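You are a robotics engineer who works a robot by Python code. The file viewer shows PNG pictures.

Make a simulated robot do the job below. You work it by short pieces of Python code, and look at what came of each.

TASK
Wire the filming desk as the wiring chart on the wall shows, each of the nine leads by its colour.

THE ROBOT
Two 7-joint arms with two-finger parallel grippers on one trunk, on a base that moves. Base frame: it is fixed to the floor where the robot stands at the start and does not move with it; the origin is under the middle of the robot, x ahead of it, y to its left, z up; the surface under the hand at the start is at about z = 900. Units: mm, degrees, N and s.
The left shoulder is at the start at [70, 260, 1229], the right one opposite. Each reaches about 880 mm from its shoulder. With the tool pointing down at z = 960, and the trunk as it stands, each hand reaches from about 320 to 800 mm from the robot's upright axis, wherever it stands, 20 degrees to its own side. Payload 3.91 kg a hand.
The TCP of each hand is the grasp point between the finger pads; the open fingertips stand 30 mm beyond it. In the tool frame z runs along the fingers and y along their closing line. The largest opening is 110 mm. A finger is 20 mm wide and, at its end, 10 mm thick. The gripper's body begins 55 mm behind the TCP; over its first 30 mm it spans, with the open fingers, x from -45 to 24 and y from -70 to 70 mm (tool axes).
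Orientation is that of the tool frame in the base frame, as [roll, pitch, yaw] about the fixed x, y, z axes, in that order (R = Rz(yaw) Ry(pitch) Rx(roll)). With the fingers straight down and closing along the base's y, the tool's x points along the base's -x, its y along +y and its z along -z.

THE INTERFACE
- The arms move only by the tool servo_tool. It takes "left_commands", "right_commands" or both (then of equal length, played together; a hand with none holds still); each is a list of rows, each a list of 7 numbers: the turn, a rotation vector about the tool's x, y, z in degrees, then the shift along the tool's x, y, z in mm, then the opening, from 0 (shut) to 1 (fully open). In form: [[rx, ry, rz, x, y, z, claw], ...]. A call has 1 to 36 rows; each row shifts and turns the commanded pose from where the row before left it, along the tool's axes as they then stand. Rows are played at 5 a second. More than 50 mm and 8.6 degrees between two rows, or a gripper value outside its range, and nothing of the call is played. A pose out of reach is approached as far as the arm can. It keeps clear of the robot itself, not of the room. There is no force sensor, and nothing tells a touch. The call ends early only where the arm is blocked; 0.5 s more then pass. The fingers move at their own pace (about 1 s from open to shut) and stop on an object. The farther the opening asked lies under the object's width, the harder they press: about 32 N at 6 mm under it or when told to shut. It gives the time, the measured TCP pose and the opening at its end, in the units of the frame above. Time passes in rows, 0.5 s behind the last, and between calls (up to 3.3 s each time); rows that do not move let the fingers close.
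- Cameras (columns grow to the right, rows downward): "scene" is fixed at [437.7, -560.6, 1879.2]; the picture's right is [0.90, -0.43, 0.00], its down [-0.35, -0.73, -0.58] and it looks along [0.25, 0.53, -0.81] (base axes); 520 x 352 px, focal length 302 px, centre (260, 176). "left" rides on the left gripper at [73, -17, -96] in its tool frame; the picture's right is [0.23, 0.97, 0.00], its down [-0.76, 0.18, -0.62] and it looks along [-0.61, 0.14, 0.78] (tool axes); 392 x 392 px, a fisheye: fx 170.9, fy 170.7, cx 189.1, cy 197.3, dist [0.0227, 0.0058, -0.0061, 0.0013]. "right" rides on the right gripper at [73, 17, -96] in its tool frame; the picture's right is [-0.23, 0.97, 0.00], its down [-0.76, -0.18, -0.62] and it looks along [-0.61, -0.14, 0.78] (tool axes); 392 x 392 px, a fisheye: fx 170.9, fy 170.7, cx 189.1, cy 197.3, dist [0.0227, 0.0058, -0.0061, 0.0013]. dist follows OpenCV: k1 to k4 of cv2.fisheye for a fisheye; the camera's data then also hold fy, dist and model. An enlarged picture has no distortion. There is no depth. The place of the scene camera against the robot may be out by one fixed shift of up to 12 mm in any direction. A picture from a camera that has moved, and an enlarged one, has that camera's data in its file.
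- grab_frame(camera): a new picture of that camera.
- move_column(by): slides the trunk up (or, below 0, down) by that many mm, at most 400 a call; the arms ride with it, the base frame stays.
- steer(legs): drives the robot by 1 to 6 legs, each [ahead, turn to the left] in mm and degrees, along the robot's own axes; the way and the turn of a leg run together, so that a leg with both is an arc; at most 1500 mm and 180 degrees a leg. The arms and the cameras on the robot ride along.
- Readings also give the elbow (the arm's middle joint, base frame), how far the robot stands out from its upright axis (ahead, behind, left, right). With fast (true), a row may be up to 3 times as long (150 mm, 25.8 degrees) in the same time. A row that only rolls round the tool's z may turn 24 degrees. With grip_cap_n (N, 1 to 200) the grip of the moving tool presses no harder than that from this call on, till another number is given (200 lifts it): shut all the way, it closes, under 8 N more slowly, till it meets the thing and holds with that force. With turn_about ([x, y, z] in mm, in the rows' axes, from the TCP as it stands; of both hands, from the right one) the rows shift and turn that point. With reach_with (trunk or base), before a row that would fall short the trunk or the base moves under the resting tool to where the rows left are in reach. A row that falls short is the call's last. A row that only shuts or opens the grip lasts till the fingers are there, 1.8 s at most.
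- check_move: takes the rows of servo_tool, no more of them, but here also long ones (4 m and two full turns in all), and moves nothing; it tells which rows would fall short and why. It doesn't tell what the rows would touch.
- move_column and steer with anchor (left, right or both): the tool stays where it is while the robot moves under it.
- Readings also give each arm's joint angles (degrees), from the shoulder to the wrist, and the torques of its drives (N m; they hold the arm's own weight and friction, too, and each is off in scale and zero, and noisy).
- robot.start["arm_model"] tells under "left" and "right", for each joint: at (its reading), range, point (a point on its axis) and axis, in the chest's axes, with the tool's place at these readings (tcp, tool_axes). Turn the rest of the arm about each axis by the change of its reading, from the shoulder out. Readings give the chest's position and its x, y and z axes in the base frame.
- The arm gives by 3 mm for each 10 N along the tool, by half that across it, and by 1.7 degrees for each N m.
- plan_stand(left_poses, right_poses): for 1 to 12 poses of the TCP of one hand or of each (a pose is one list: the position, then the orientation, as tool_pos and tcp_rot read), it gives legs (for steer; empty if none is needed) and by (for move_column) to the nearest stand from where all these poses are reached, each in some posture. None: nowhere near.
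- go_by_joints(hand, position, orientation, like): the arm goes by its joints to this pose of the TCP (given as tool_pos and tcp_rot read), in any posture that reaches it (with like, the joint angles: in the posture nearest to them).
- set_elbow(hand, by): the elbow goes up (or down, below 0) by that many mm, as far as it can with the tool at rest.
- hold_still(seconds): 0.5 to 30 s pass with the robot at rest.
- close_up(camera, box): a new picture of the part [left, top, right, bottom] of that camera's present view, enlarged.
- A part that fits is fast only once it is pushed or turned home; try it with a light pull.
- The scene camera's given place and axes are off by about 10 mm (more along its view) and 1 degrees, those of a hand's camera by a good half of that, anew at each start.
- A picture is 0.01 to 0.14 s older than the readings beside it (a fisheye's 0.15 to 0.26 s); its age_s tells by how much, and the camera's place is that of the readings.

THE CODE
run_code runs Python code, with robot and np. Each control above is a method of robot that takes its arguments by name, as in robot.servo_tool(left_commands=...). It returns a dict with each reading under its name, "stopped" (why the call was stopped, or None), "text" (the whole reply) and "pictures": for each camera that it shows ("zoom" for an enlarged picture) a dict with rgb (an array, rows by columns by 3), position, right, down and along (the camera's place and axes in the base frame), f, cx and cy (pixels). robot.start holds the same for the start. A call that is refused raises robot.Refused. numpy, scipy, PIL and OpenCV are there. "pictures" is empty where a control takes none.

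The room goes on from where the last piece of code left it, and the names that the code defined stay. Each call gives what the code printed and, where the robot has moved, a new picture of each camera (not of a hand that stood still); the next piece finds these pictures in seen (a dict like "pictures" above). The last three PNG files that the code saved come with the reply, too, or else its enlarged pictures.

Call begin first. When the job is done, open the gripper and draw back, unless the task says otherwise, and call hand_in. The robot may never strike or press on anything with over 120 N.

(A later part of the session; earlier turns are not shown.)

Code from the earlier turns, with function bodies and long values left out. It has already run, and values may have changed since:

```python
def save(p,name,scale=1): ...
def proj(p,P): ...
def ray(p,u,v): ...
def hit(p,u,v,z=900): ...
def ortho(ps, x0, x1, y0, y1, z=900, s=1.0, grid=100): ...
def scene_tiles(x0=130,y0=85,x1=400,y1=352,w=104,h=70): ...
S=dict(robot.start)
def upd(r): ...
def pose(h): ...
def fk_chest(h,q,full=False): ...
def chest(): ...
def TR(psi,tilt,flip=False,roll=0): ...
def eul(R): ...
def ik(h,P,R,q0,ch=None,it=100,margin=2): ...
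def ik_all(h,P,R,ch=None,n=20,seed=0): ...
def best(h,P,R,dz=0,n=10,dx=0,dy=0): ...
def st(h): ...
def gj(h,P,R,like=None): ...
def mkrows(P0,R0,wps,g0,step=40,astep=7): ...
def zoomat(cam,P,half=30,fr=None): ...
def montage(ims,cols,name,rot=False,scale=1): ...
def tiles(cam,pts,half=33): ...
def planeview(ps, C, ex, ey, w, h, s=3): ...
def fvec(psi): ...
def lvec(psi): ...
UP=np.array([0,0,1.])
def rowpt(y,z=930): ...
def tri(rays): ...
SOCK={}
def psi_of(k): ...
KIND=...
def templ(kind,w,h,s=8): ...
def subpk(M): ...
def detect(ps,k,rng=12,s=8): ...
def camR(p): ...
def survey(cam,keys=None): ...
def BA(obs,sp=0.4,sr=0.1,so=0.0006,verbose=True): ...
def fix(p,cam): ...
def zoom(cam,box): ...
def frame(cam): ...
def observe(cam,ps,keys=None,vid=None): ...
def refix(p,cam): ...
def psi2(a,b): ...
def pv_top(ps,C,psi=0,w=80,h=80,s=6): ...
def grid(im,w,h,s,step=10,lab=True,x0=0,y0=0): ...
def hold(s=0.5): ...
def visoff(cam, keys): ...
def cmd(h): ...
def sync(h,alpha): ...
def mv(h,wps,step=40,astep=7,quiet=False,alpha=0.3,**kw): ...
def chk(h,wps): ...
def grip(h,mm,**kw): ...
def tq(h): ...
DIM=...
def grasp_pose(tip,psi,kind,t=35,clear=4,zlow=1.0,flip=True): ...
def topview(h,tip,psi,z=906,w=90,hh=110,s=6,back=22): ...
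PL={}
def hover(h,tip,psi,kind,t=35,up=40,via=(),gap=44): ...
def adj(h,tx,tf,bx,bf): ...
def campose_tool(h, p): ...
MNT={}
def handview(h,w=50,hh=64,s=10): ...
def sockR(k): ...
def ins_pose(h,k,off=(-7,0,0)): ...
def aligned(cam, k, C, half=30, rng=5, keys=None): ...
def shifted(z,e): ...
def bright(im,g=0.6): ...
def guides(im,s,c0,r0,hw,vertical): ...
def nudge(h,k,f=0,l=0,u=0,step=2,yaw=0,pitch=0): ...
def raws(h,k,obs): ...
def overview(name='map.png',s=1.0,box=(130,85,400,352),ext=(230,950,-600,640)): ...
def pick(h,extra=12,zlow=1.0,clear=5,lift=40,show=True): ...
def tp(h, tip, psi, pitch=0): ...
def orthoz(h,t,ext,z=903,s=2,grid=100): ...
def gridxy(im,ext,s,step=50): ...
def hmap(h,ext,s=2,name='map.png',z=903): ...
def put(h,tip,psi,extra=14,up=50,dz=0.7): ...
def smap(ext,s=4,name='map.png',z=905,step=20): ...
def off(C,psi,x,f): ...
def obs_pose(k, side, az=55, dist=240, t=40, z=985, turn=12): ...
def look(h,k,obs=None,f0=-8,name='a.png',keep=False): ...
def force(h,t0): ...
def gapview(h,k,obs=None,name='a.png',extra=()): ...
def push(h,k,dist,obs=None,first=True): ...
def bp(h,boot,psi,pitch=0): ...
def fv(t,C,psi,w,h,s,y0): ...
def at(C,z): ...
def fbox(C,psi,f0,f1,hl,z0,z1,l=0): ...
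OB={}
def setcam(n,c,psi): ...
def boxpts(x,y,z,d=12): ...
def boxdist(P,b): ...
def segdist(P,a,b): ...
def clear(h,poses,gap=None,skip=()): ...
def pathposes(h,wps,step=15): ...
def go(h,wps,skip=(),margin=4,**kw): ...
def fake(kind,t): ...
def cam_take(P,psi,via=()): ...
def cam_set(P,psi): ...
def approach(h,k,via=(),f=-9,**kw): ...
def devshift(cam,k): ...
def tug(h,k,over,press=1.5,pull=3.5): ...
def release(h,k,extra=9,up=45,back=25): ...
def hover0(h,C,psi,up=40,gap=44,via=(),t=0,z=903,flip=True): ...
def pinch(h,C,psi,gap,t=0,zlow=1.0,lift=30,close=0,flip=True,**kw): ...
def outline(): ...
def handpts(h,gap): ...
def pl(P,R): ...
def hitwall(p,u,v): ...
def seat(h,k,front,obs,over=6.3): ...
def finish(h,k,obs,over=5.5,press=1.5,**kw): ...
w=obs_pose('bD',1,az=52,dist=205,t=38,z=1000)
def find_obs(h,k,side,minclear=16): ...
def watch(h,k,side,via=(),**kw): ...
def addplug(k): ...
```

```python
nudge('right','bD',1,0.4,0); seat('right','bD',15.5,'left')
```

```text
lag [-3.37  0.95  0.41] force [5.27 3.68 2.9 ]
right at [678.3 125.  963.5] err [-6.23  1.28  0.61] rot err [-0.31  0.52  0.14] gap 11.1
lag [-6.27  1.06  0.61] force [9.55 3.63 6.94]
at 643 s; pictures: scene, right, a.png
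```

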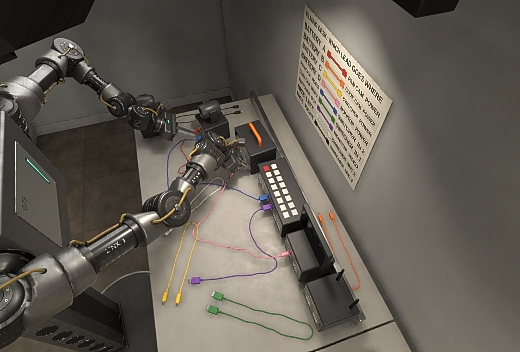

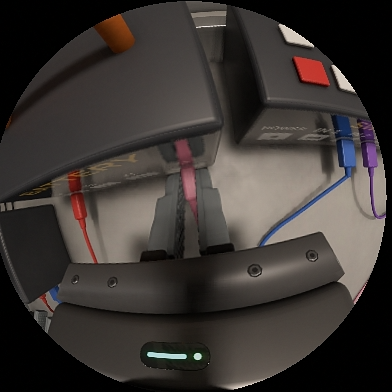

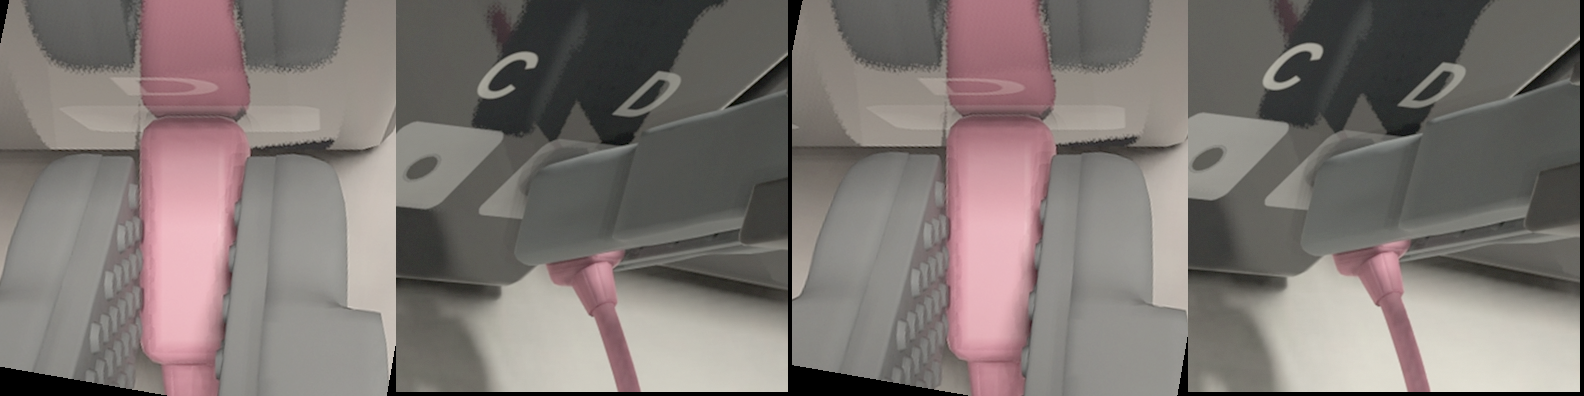

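```python
finish('right','bD','left',over=6,press=0.5); addplug('bD')
go('left',[(cmd('left')[0]+UP*80,cmd('left')[1]),([480,330,1200],TR(0,20,True))])
go('right',[([600,80,1100],TR(-2,35,True)),([520,-120,1170],TR(0,35,True),0.0)]); hold()
hmap('right',(250,720,-520,300),s=1.7)
```

```text
right at [678.4 125.  963.5] err [-6.63  1.29  0.61] rot err [-0.39  0.52 -0.02] gap 11.1
press [10.45  4.44  7.22] pull [-9.33 -0.5   1.36]
near [(10.1, 'finger', 'bat', 0), (39.8, 'finger', 'sw', 0)]
right hand would fall short: row 2, 3 (row 2: joint 6 at its end (1 is at the shoulder); short by 33.0 mm and 0.0 degrees; another posture of the arm reaches the last pose; with reach_with the robot looks for a place from which the rows are in reach)
Traceback (most recent call last):
  File "code119", line 4, in <module>
    go('right',[([600,80,1100],TR(-2,35,True)),([520,-120,1170],TR(0,35,True),0.0)]); hold()
    ~~^^^^^^^^^^^^^^^^^^^^^^^^^^^^^^^^^^^^^^^^^^^^^^^^^^^^^^^^^^^^^^^^^^^^^^^^^^^^^^
  File "code72", line 44, in go
    if 'every row is in reach' not in c: print(c); raise RuntimeError('not in reach')
                                                   ^^^^^^^^^^^^^^^^^^^^^^^^^^^^^^^^^^
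RuntimeError: not in reach
at 653 s; pictures: scene, right, left, a.png
```

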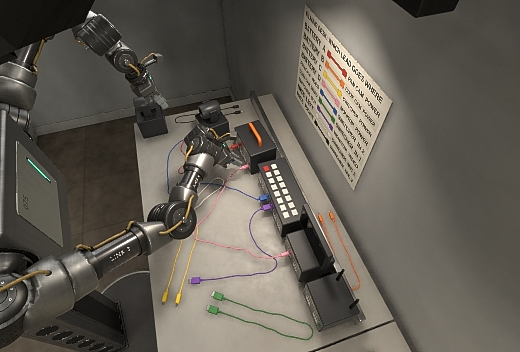

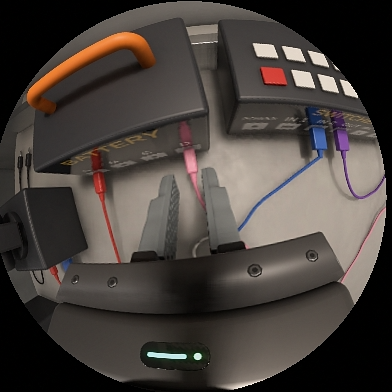

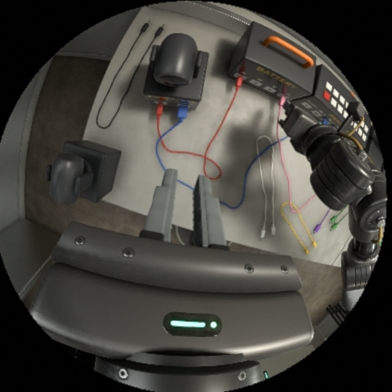

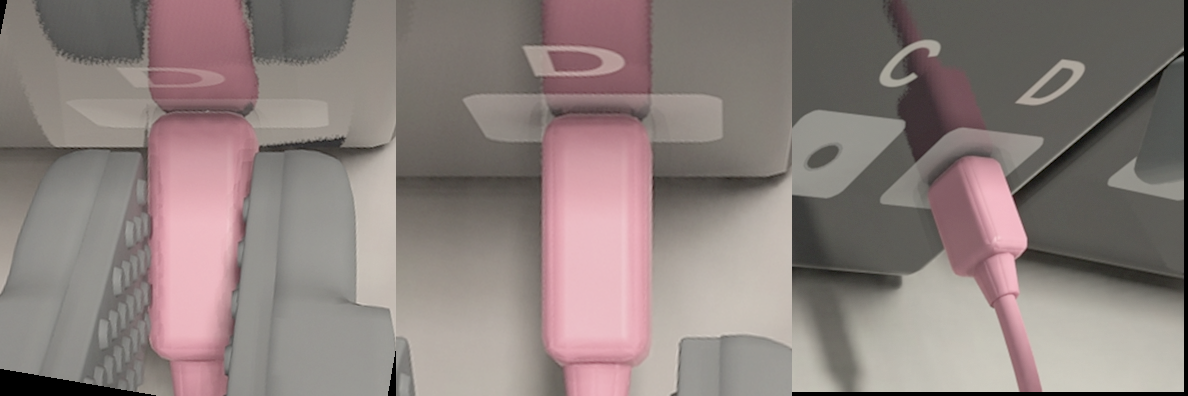

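```python
st('right'); print(S['right_elbow'])
go('right',[([640,90,1090],TR(-2,35,True))]); st('right'); print(S['right_elbow'])
r=upd(robot.set_elbow(hand='right',by=200)); print(r['stopped']); st('right'); print(S['right_elbow'])
print(chk('right',[([520,-120,1170],TR(0,35,True),0.0)]))
```

```text
right [ 652.9  125.1 1007.6] [179.9 -35.2  -1.9] gap 20.8 q [58.8, -17.9, -52.5, 51.2, -39.6, -77.6, -85.4]
[381.3, -119.9, 1161.3]
right [ 641.7   91.5 1090.2] [-179.8  -35.1   -2. ] gap 20.8 q [55.0, -19.1, -31.6, 66.4, -55.0, -96.8, -87.4]
[371.0, -119.4, 1147.5]
None
right [ 641.    89.4 1088.6] [179.9 -35.2  -2. ] gap 20.8 q [64.4, -19.6, -35.1, 54.4, -83.0, -88.6, -55.8]
[398.6, -114.2, 1196.2]
right hand would fall short: row 2 (row 2: joint 6 at its end (1 is at the shoulder); short by 129.0 mm and 1.0 degrees; another posture of the arm reaches the last pose; with reach_with the robot looks for a place from which the rows are in reach)
at 655 s; pictures: scene, right
```

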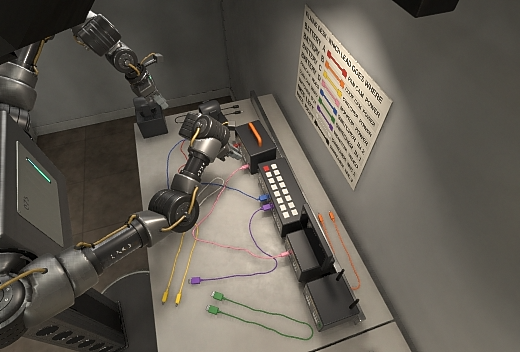

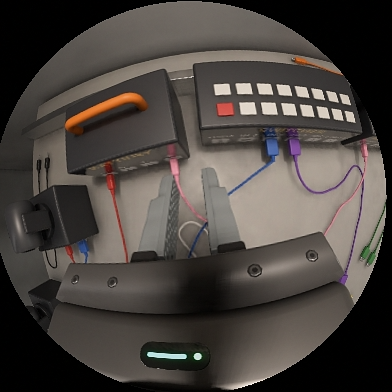

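```python
go('right',[([620,0,1180],TR(0,65,True)),([600,-150,1270],TR(0,75,True))]); st('right'); print(S['right_elbow'])
gj('right',[520,-200,1220],TR(0,30,True),like=[125,30,-118,128,-70,-10,10]); hold(); st('right'); print(S['right_elbow'])
go('right',[([510,-140,1160],TR(0,35,True),0.0)]); hold()
hmap('right',(250,720,-520,300),s=1.7)
```

```text
right [ 599.9 -148.1 1269.9] [178.8 -75.1   0.9] gap 20.8 q [41.5, -3.6, -6.8, 127.1, -60.5, -98.2, -116.2]
[341.6, -236.1, 1059.8]
right [ 520.3 -200.7 1220.6] [-179.9  -29.9   -0.2] gap 20.8 q [128.1, 28.8, -114.4, 126.7, -69.3, -6.1, 5.4]
[348.3, -418.0, 1526.4]
at 664 s; pictures: scene, right, map.png
```

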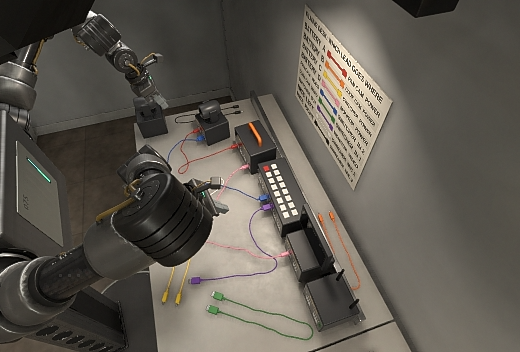

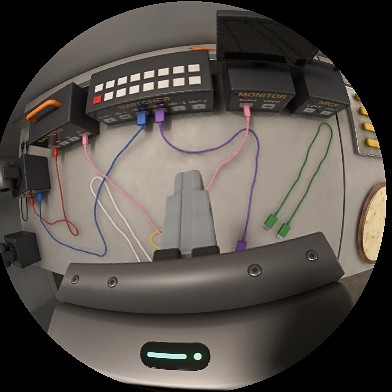

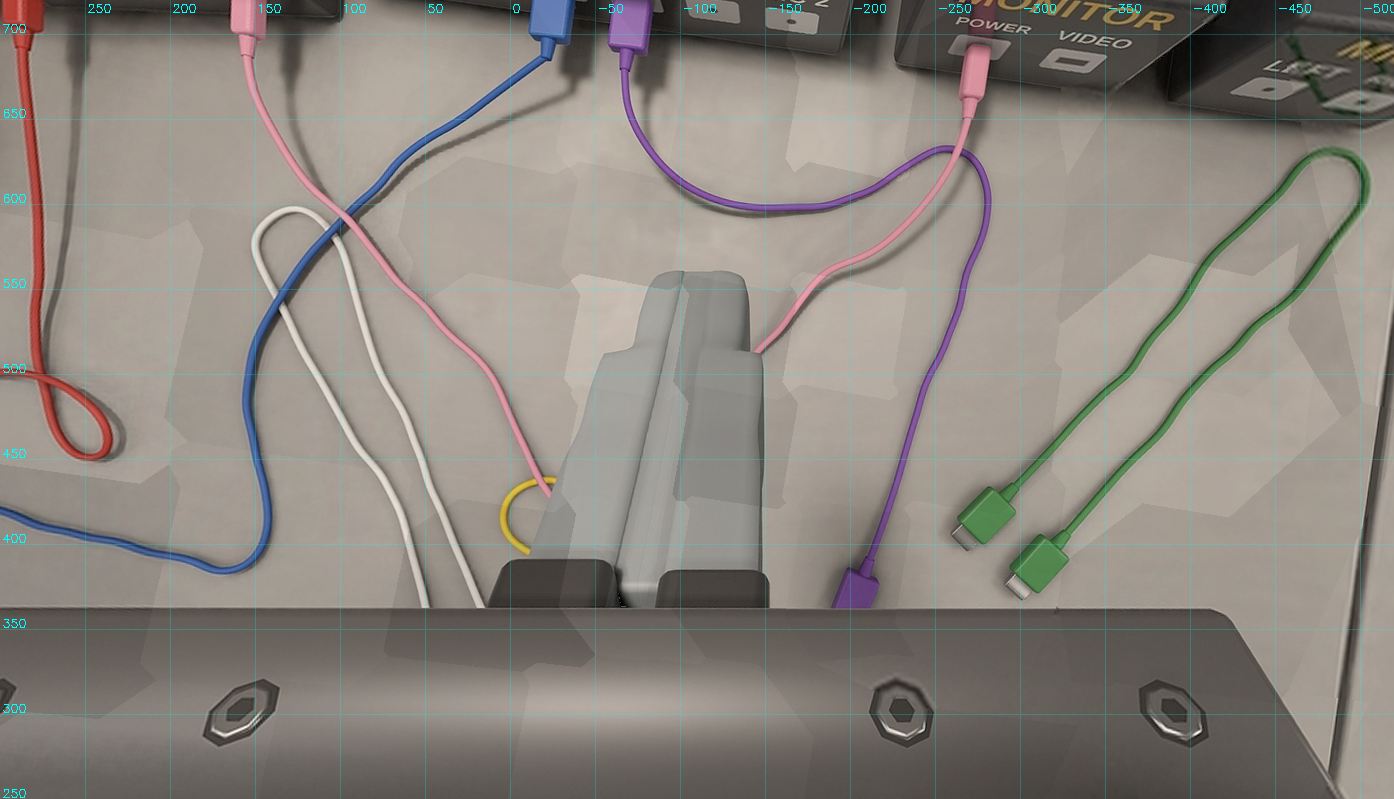

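```python
hover('right',[349,-196],162,'v',via=[([440,-200,1100],TR(80,25,True))],gap=50); st('right')
```

```text
right [ 396.1 -210.1  973.4] [-179.9  -34.7  161.1] gap 49.9 q [103.3, 21.5, -145.3, 103.5, -34.7, 36.4, -173.2]
at 670 s; pictures: scene, right, top.png
```

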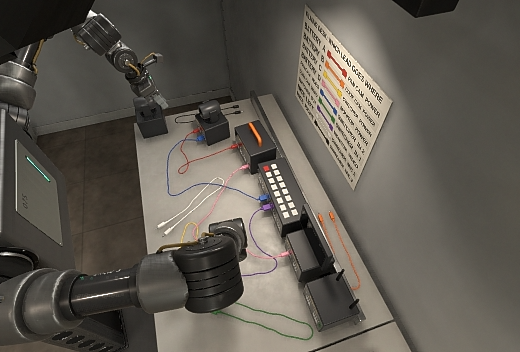

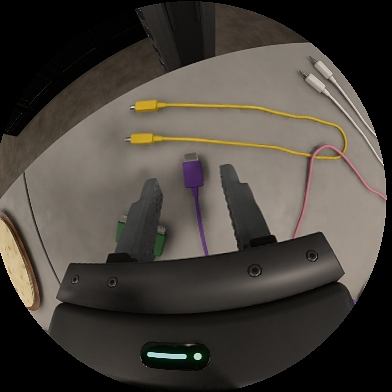

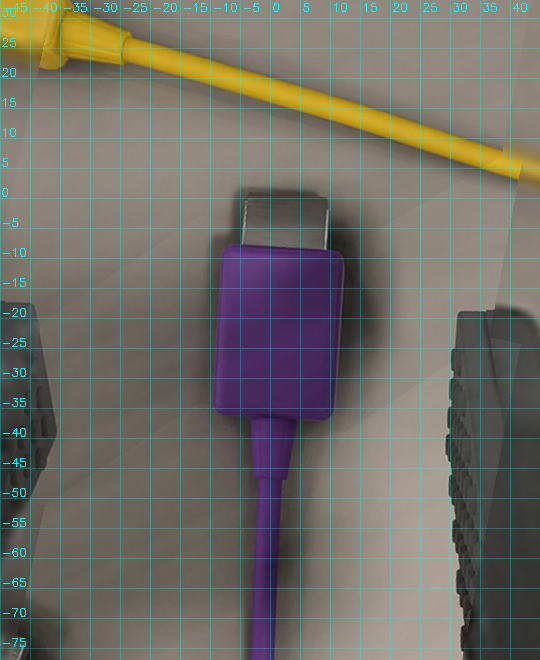

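```python
adj('right',2.8,0.8,0,-46.5); PL['right']['psi']-=1.5; pick('right',clear=5,show=False,lift=50)
approach('right','mV',via=[tp('right',[430,-210,1040],110),tp('right',[540,-280,1050],40),tp('right',[610,-305,990],-8)])
watch('left','mV',1,via=[([520,150,1150],TR(-40,25,True))])
o=look('right','mV','left'); print(S['right_elbow'],S['left_elbow'])
```

```text
picked; err at grasp [ 1.5  -0.69 -0.81] gap 18.4
watch from [598.73 -30.64 980.  ] [180.0, -55.0, -56.25230990752298]
right det shift [-0.2   1.79  0.16] scores 0.91 0.97 cam at [-39. -18. 144.] 
left det shift [-0.08  0.09 -0.24] scores 0.97 0.99 cam at [-120.  305.  165.] u_true=u_seen+0.54*l
[386.8, -470.0, 1318.8] [428.5, 355.9, 1241.3]
at 688 s; pictures: scene, right, left, a.png
```

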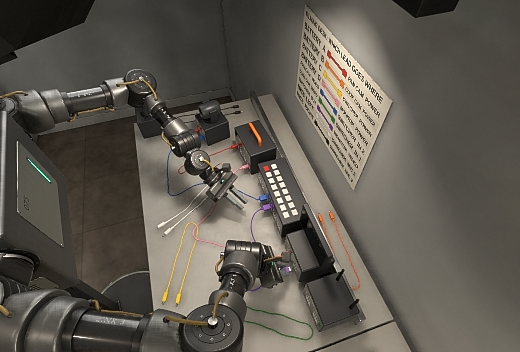

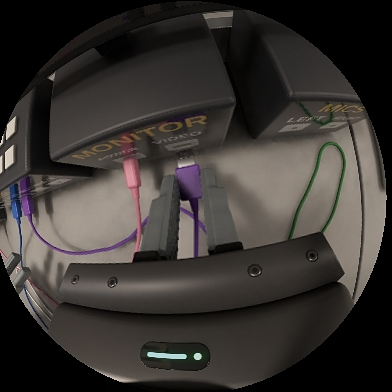

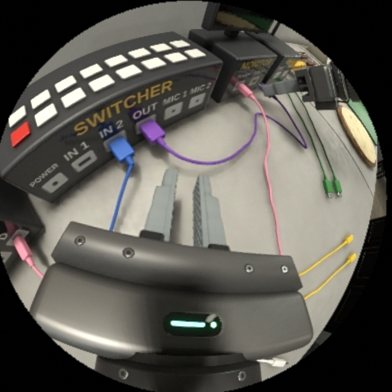

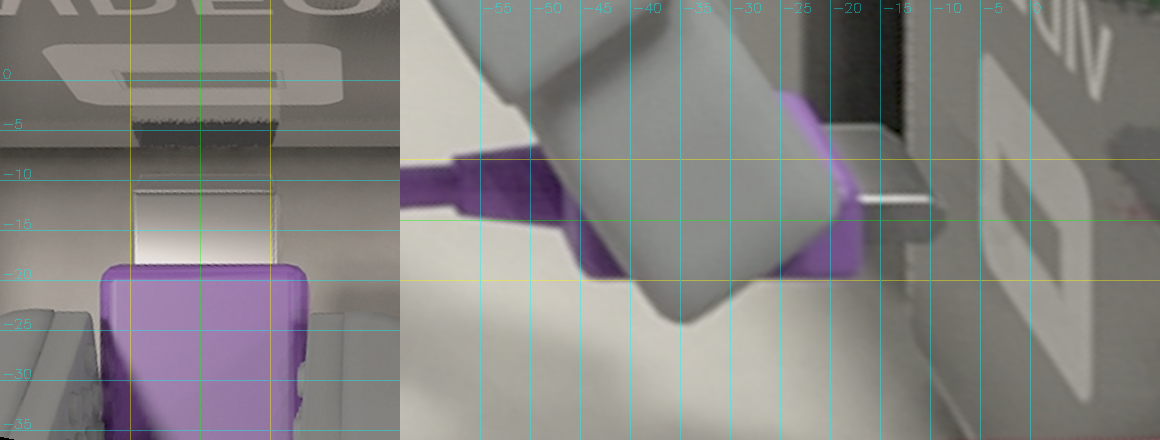

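```python
nudge('right','mV',2,0.55,-3.25); o=look('right','mV','left')
```

```text
right det shift [-0.91 -0.24 -0.26] scores 0.85 0.94 cam at [-36. -15. 141.] 
left det shift [-0.01  0.08 -0.15] scores 0.95 0.97 cam at [-120.  305.  165.] u_true=u_seen+0.54*l
at 689 s; pictures: scene, right, a.png
```

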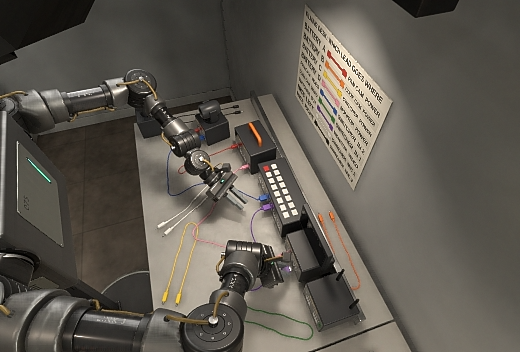

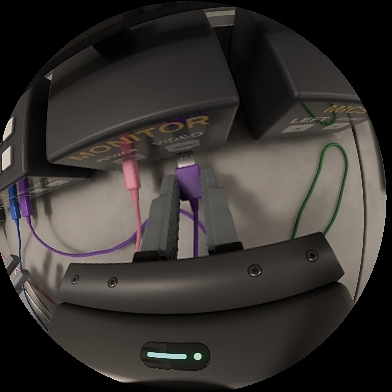

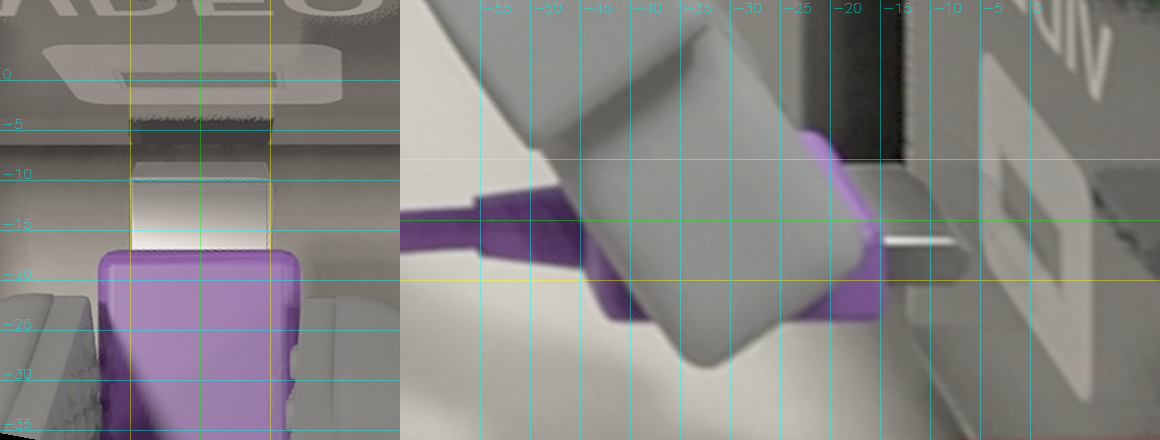

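```python
nudge('right','mV',1,0,0.4); seat('right','mV',16.5,'left')
```

```text
lag [-2.91 -0.66  0.5 ] force [ 5.89 -1.6   5.71]
right at [ 639.  -309.6  964.3] err [-6.44 -0.3   0.4 ] rot err [0.08 0.8  0.14] gap 18.4
lag [-6.19 -1.51  0.5 ] force [ 8.98 -2.08  6.1 ]
at 695 s; pictures: scene, right, a.png
```

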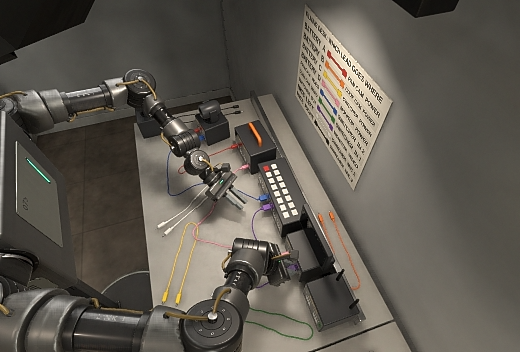

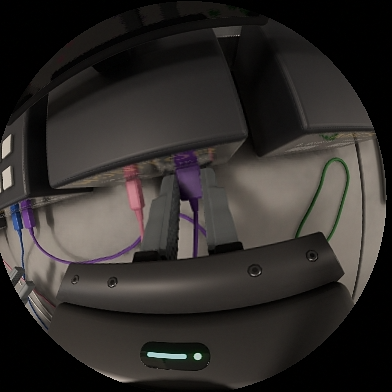

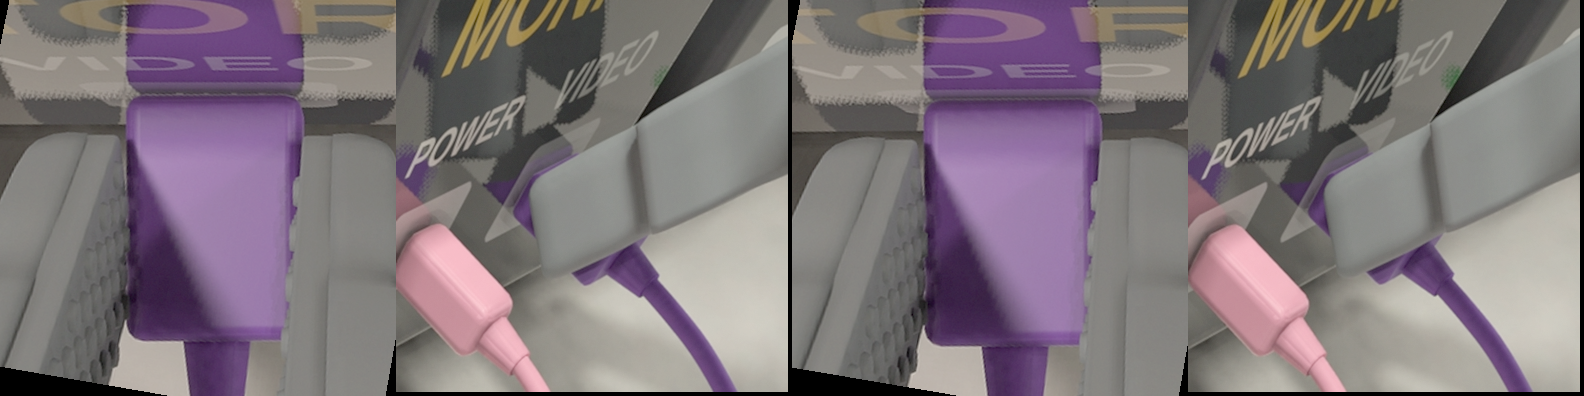

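```python
finish('right','mV','left',over=6,press=0.5); addplug('mV')
go('left',[(cmd('left')[0]+UP*80,cmd('left')[1]),([500,230,1180],TR(-30,20,True))])
go('right',[([560,-330,1100],TR(-8,30,True)),([420,-450,1200],TR(-20,10,True))])
for h in('right','left'):
    for tip,psi in(([318,-10],-160),([305,30],-175)):
        for t in(25,35):
            P,R=grasp_pose(tip,psi,'a',t); s=ik_all(h,P,R,n=14); print(h,tip,t,[(round(m),q.round(0).astype(int).tolist()) for m,q in s[:2]])
smap((240,720,-520,300),s=1.7,step=50)
```

```text
right at [ 639.2 -309.9  964.4] err [-6.73 -0.53  0.5 ] rot err [0.09 0.9  0.24] gap 18.4
press [ 9.16 -1.21  6.2 ] pull [-3.28 -0.09  0.59]
near [(8.5, 'finger', 'mon', 0), (18.7, 'finger', 'plug_mP', 0)]
right [318, -10] 25 [(2, [79, -7, -106, 85, -82, 14, 162])]
right [318, -10] 35 [(2, [80, -12, -113, 73, -82, 29, 153])]
right [305, 30] 25 [(3, [93, -13, -128, 92, -47, 26, -169]), (2, [92, -13, -127, 92, -48, 26, -170])]
right [305, 30] 35 [(5, [95, -18, -140, 85, -31, 44, -167]), (2, [94, -17, -137, 84, -36, 43, -170])]
left [318, -10] 25 [(13, [76, 6, -102, 97, -70, 8, -159]), (12, [97, -4, -135, 102, -30, 19, -145])]
left [318, -10] 35 [(6, [76, 7, -104, 90, -66, 20, -166]), (5, [74, 7, -101, 90, -70, 19, -167])]
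left [305, 30] 25 [(3, [83, 4, -113, 101, -63, 14, -169]), (2, [82, 5, -110, 100, -66, 13, -170])]
left [305, 30] 35 [(2, [90, 0, -128, 95, -46, 32, -170]), (2, [90, 0, -127, 95, -47, 31, -170])]
at 708 s; pictures: scene, right, left, a.png, map.png
```

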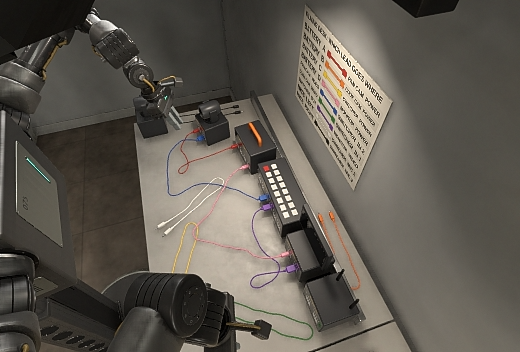

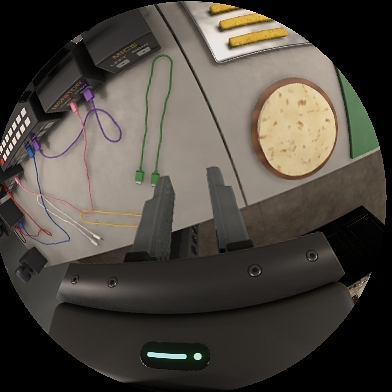

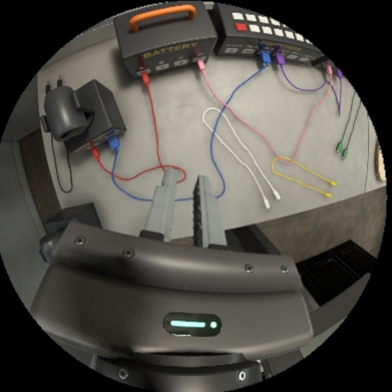

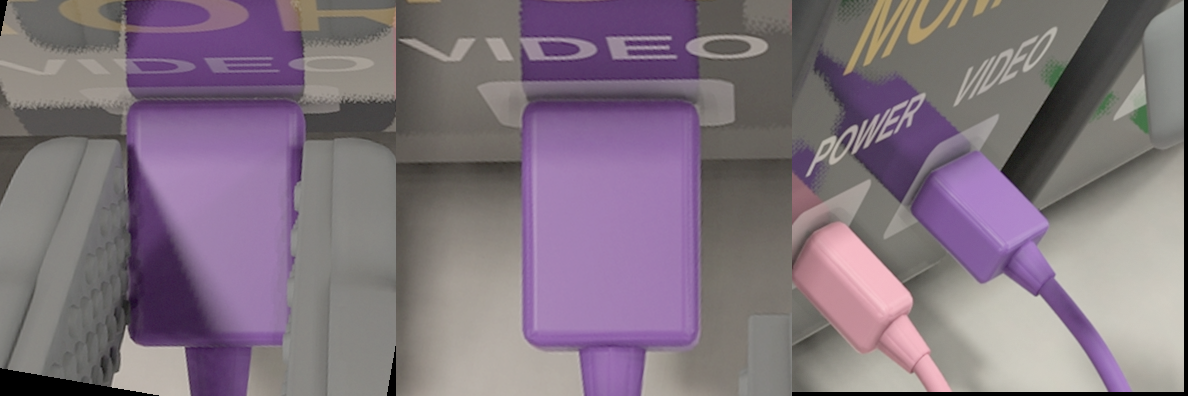

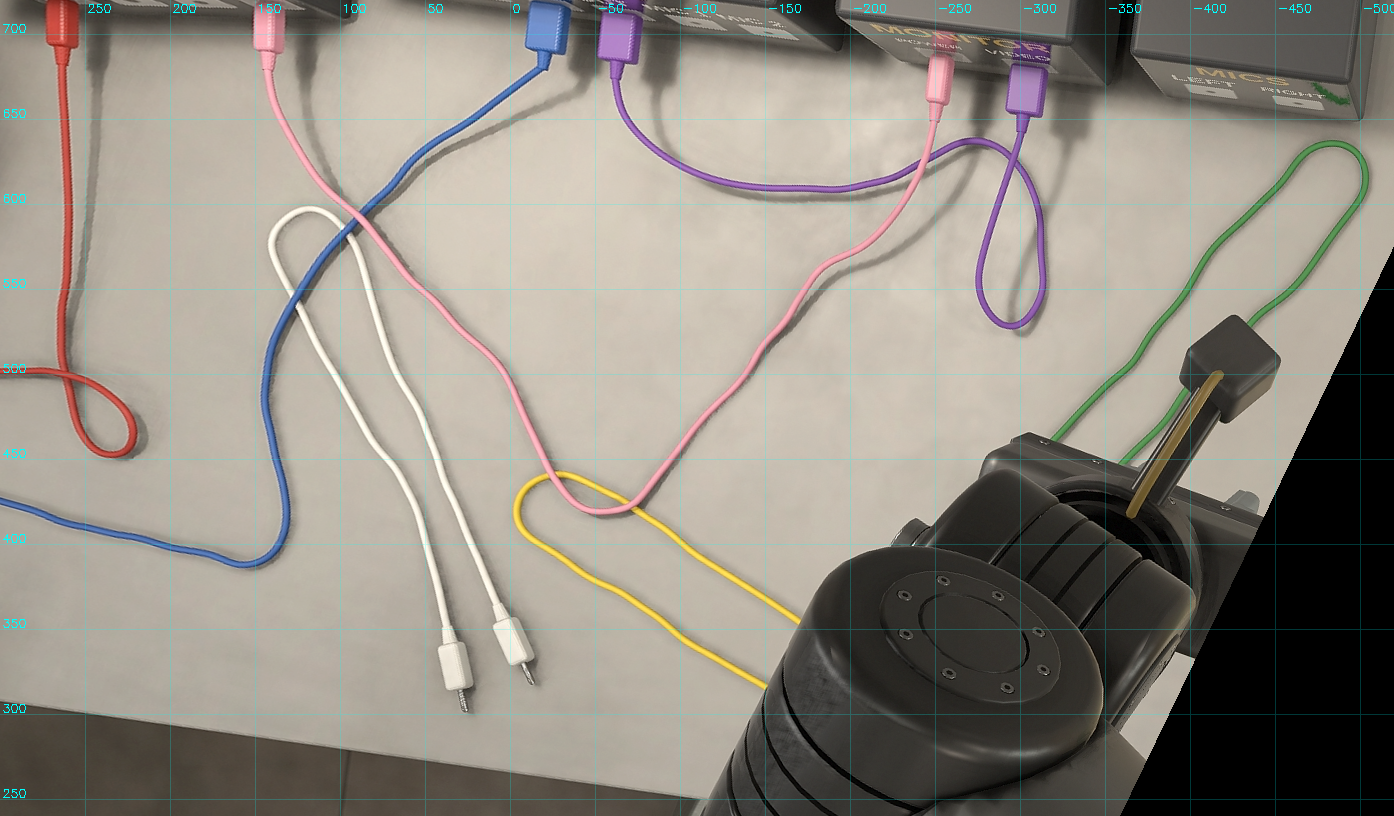

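```python
DIM['a'].update(pin=14)
hover('left',[317,-13],-153,'a',t=32,via=[([430,120,1100],TR(-90,25,True))],gap=40); st('left')
```

```text
left [365.   11.1 972.1] [-180.   -32.  -152.8] gap 39.8 q [91.6, 7.4, -119.7, 101.9, -43.9, 23.2, -147.0]
at 713 s; pictures: scene, left, top.png
```

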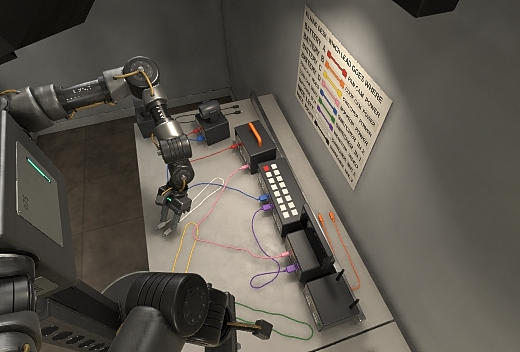

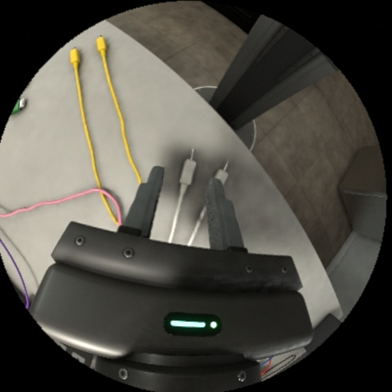

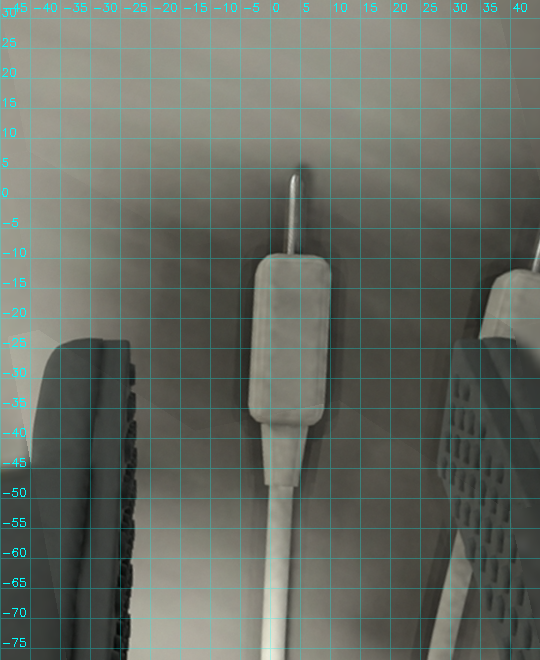

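```python
adj('left',4.4,4.8,1.8,-48); pick('left',clear=6,show=False,lift=50)
approach('left','sM1',via=[tp('left',[400,-50,1050],-110),tp('left',[540,-110,1060],-50),tp('left',[640,-115,990],-8)])
watch('right','sM1',-1)
o=look('left','sM1','right'); print(S['right_elbow'],S['left_elbow'])
```

```text
picked; err at grasp [ 0.39 -0.02 -0.14] gap 11.0
watch from [ 549.04 -373.65  980.  ] [180.0, -55.0, 39.80376090848489]
left det shift [-1.26 -0.4  -0.25] scores 0.60 0.94 cam at [-35.  13. 154.] 
right det shift [0.16 0.18 0.49] scores 0.90 0.97 cam at [-119. -303.  151.] u_true=u_seen+-0.50*l
[225.5, -605.0, 1284.4] [413.9, 101.1, 1276.5]
at 730 s; pictures: scene, right, left, a.png
```

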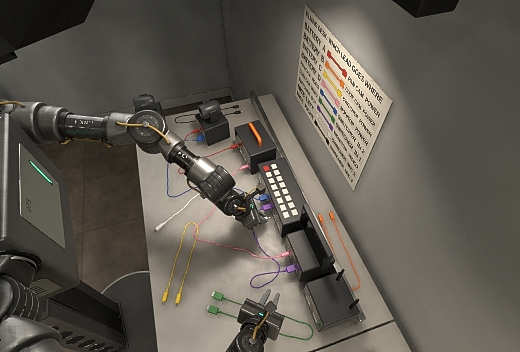

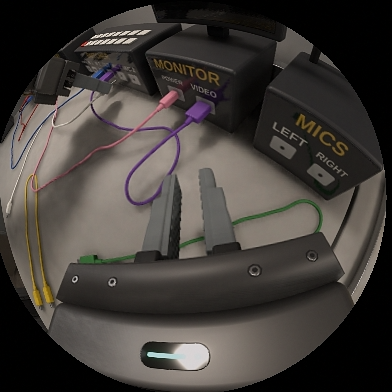

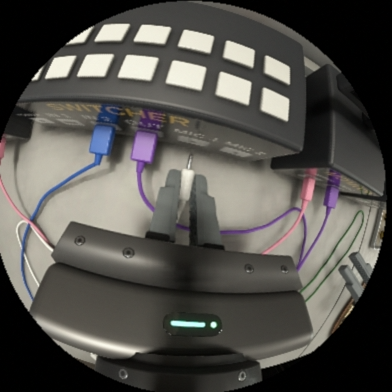

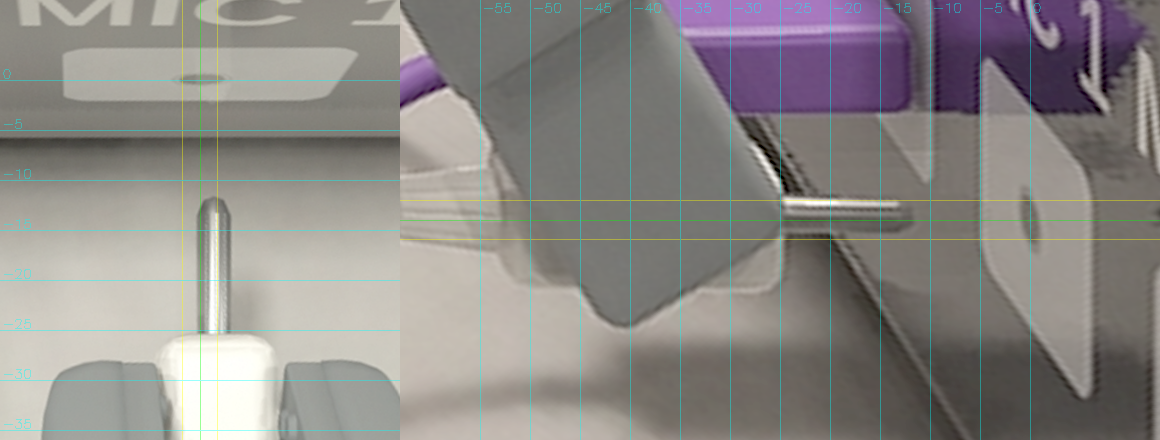

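```python
nudge('left','sM1',6,1.4,-1.3,pitch=0.8); o=look('left','sM1','right')
```

```text
left raw shift [-0.5  -0.44 -0.06] scores 0.90 0.79 cam at [-32.  17. 151.] 
right det shift [0.29 0.08 0.39] scores 0.90 0.93 cam at [-119. -303.  152.] u_true=u_seen+-0.50*l
at 732 s; pictures: scene, left, a.png
```

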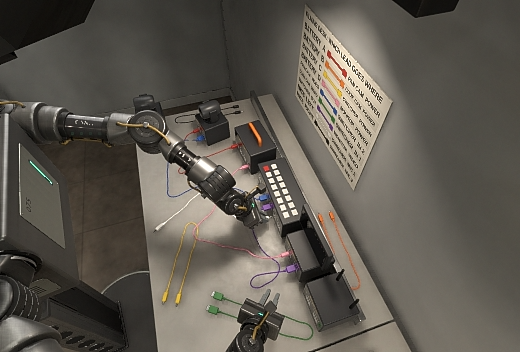

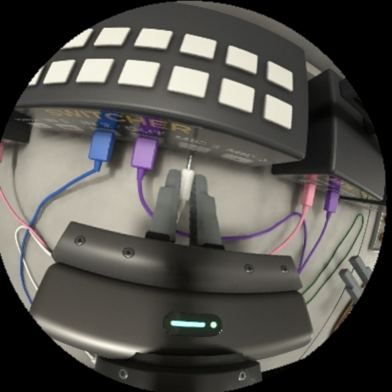

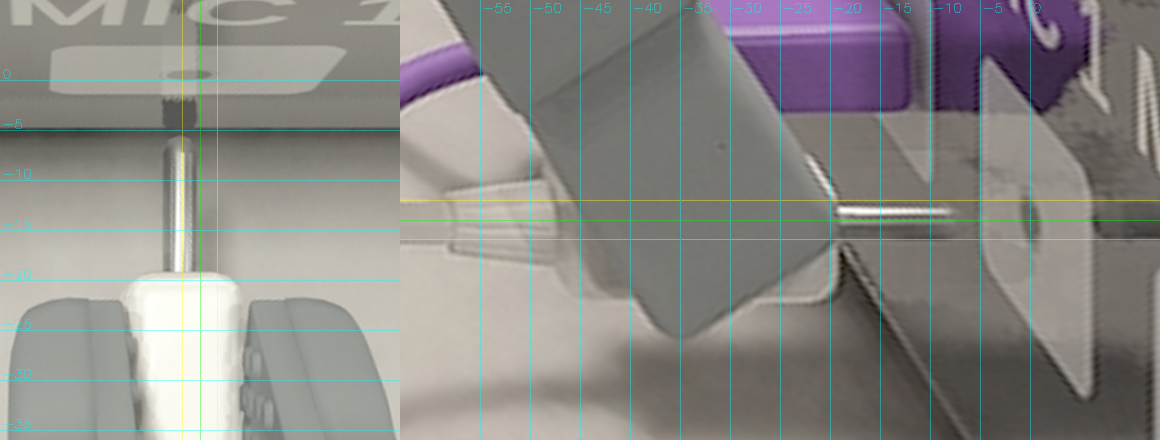

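```python
nudge('left','sM1',1,-0.85,0.45); o=look('left','sM1','right')
```

```text
left raw shift [ 0.02  0.2  -0.01] scores 0.91 0.67 cam at [-32.  15. 152.] 
right det shift [0.28 0.04 0.3 ] scores 0.90 0.92 cam at [-119. -303.  152.] u_true=u_seen+-0.50*l
at 733 s; pictures: scene, a.png
```

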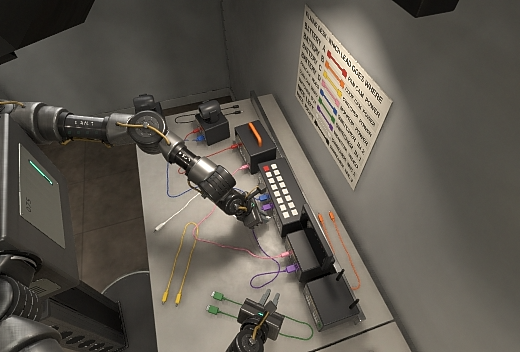

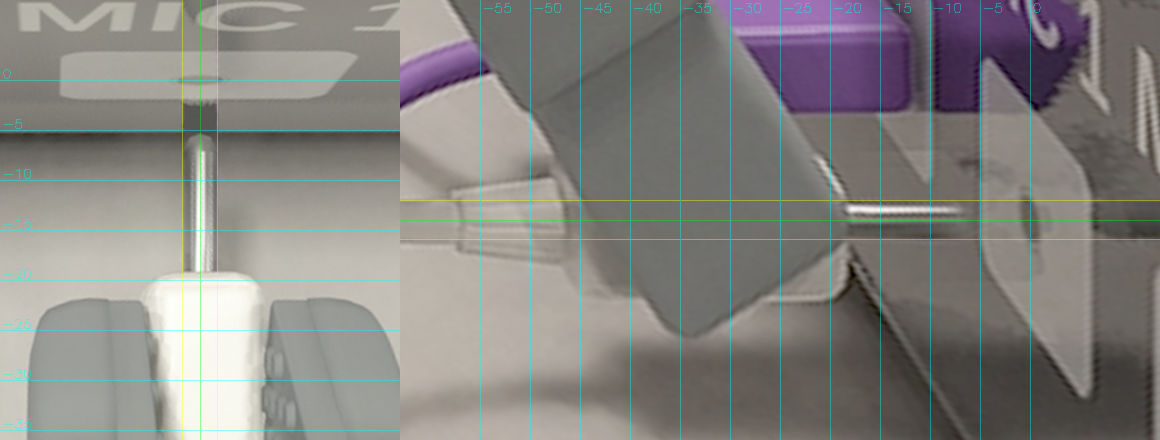

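```python
a=push('left','sM1',13,'right'); montage(a,2,'a.png')
```

```text
lag [-1.5  -0.15 -0.12] force [ 3.16  1.34 -1.97]
at 736 s; pictures: scene, left, a.png
```

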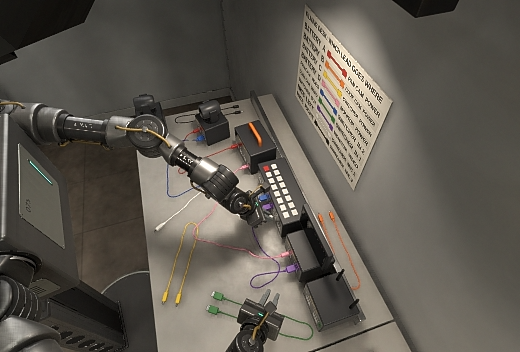

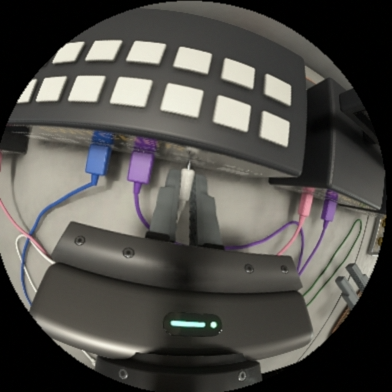

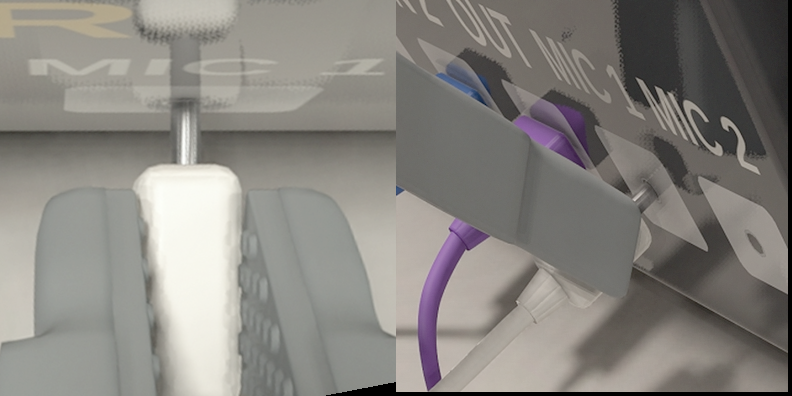

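```python
a=push('left','sM1',9.5,'right',False); b=push('left','sM1',3,'right',False); montage(a+b,4,'a.png')
```

```text
lag [-2.77 -0.48 -1.72] force [10.36  0.68 -2.96]
left at [ 668.6 -119.6  962.4] err [-5.28  0.25 -1.62] rot err [-0.01  0.48  0.08] gap 10.9
lag [-5.26 -0.5  -1.62] force [15.7  -0.88 -1.9 ]
at 739 s; pictures: scene, left, a.png
```

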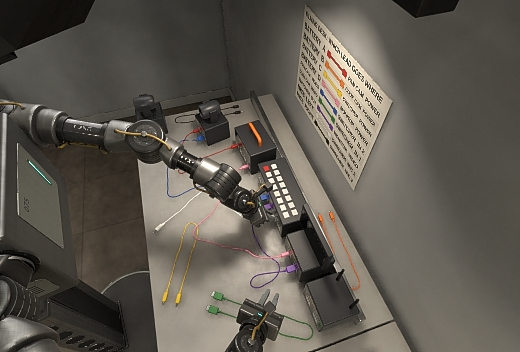

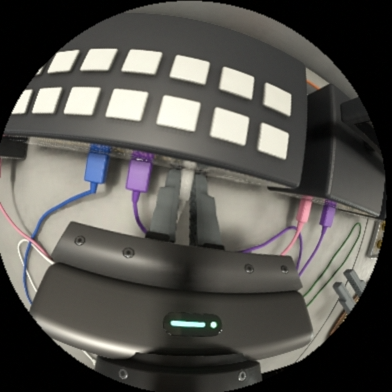

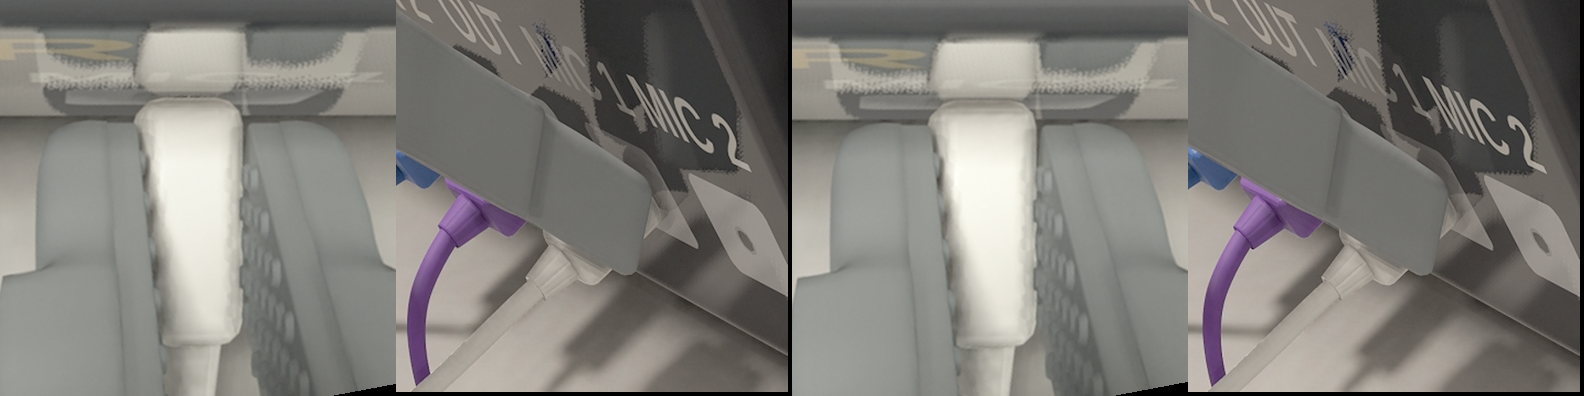

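```python
finish('left','sM1','right',over=5.5,press=0.5); addplug('sM1')
go('right',[(cmd('right')[0]+UP*80,cmd('right')[1]),([420,-450,1200],TR(0,10,True))])
go('left',[([590,-60,1100],TR(-20,30,True)),([480,280,1200],TR(-30,15,True))]); print(S['left_elbow'])
smap((240,720,-320,300),s=2,step=50)
```

```text
left at [ 668.7 -119.2  964.1] err [-5.67  0.72  0.08] rot err [0.01 0.58 0.08] gap 10.9
press [15.83 -1.06  0.25] pull [-8.05  3.45 -0.47]
near [(7.6, 'finger', 'sw', 0), (10.6, 'finger', 'plug_sO', 0)]
[304.3, 524.4, 1470.5]
at 754 s; pictures: scene, right, left, a.png, map.png
```

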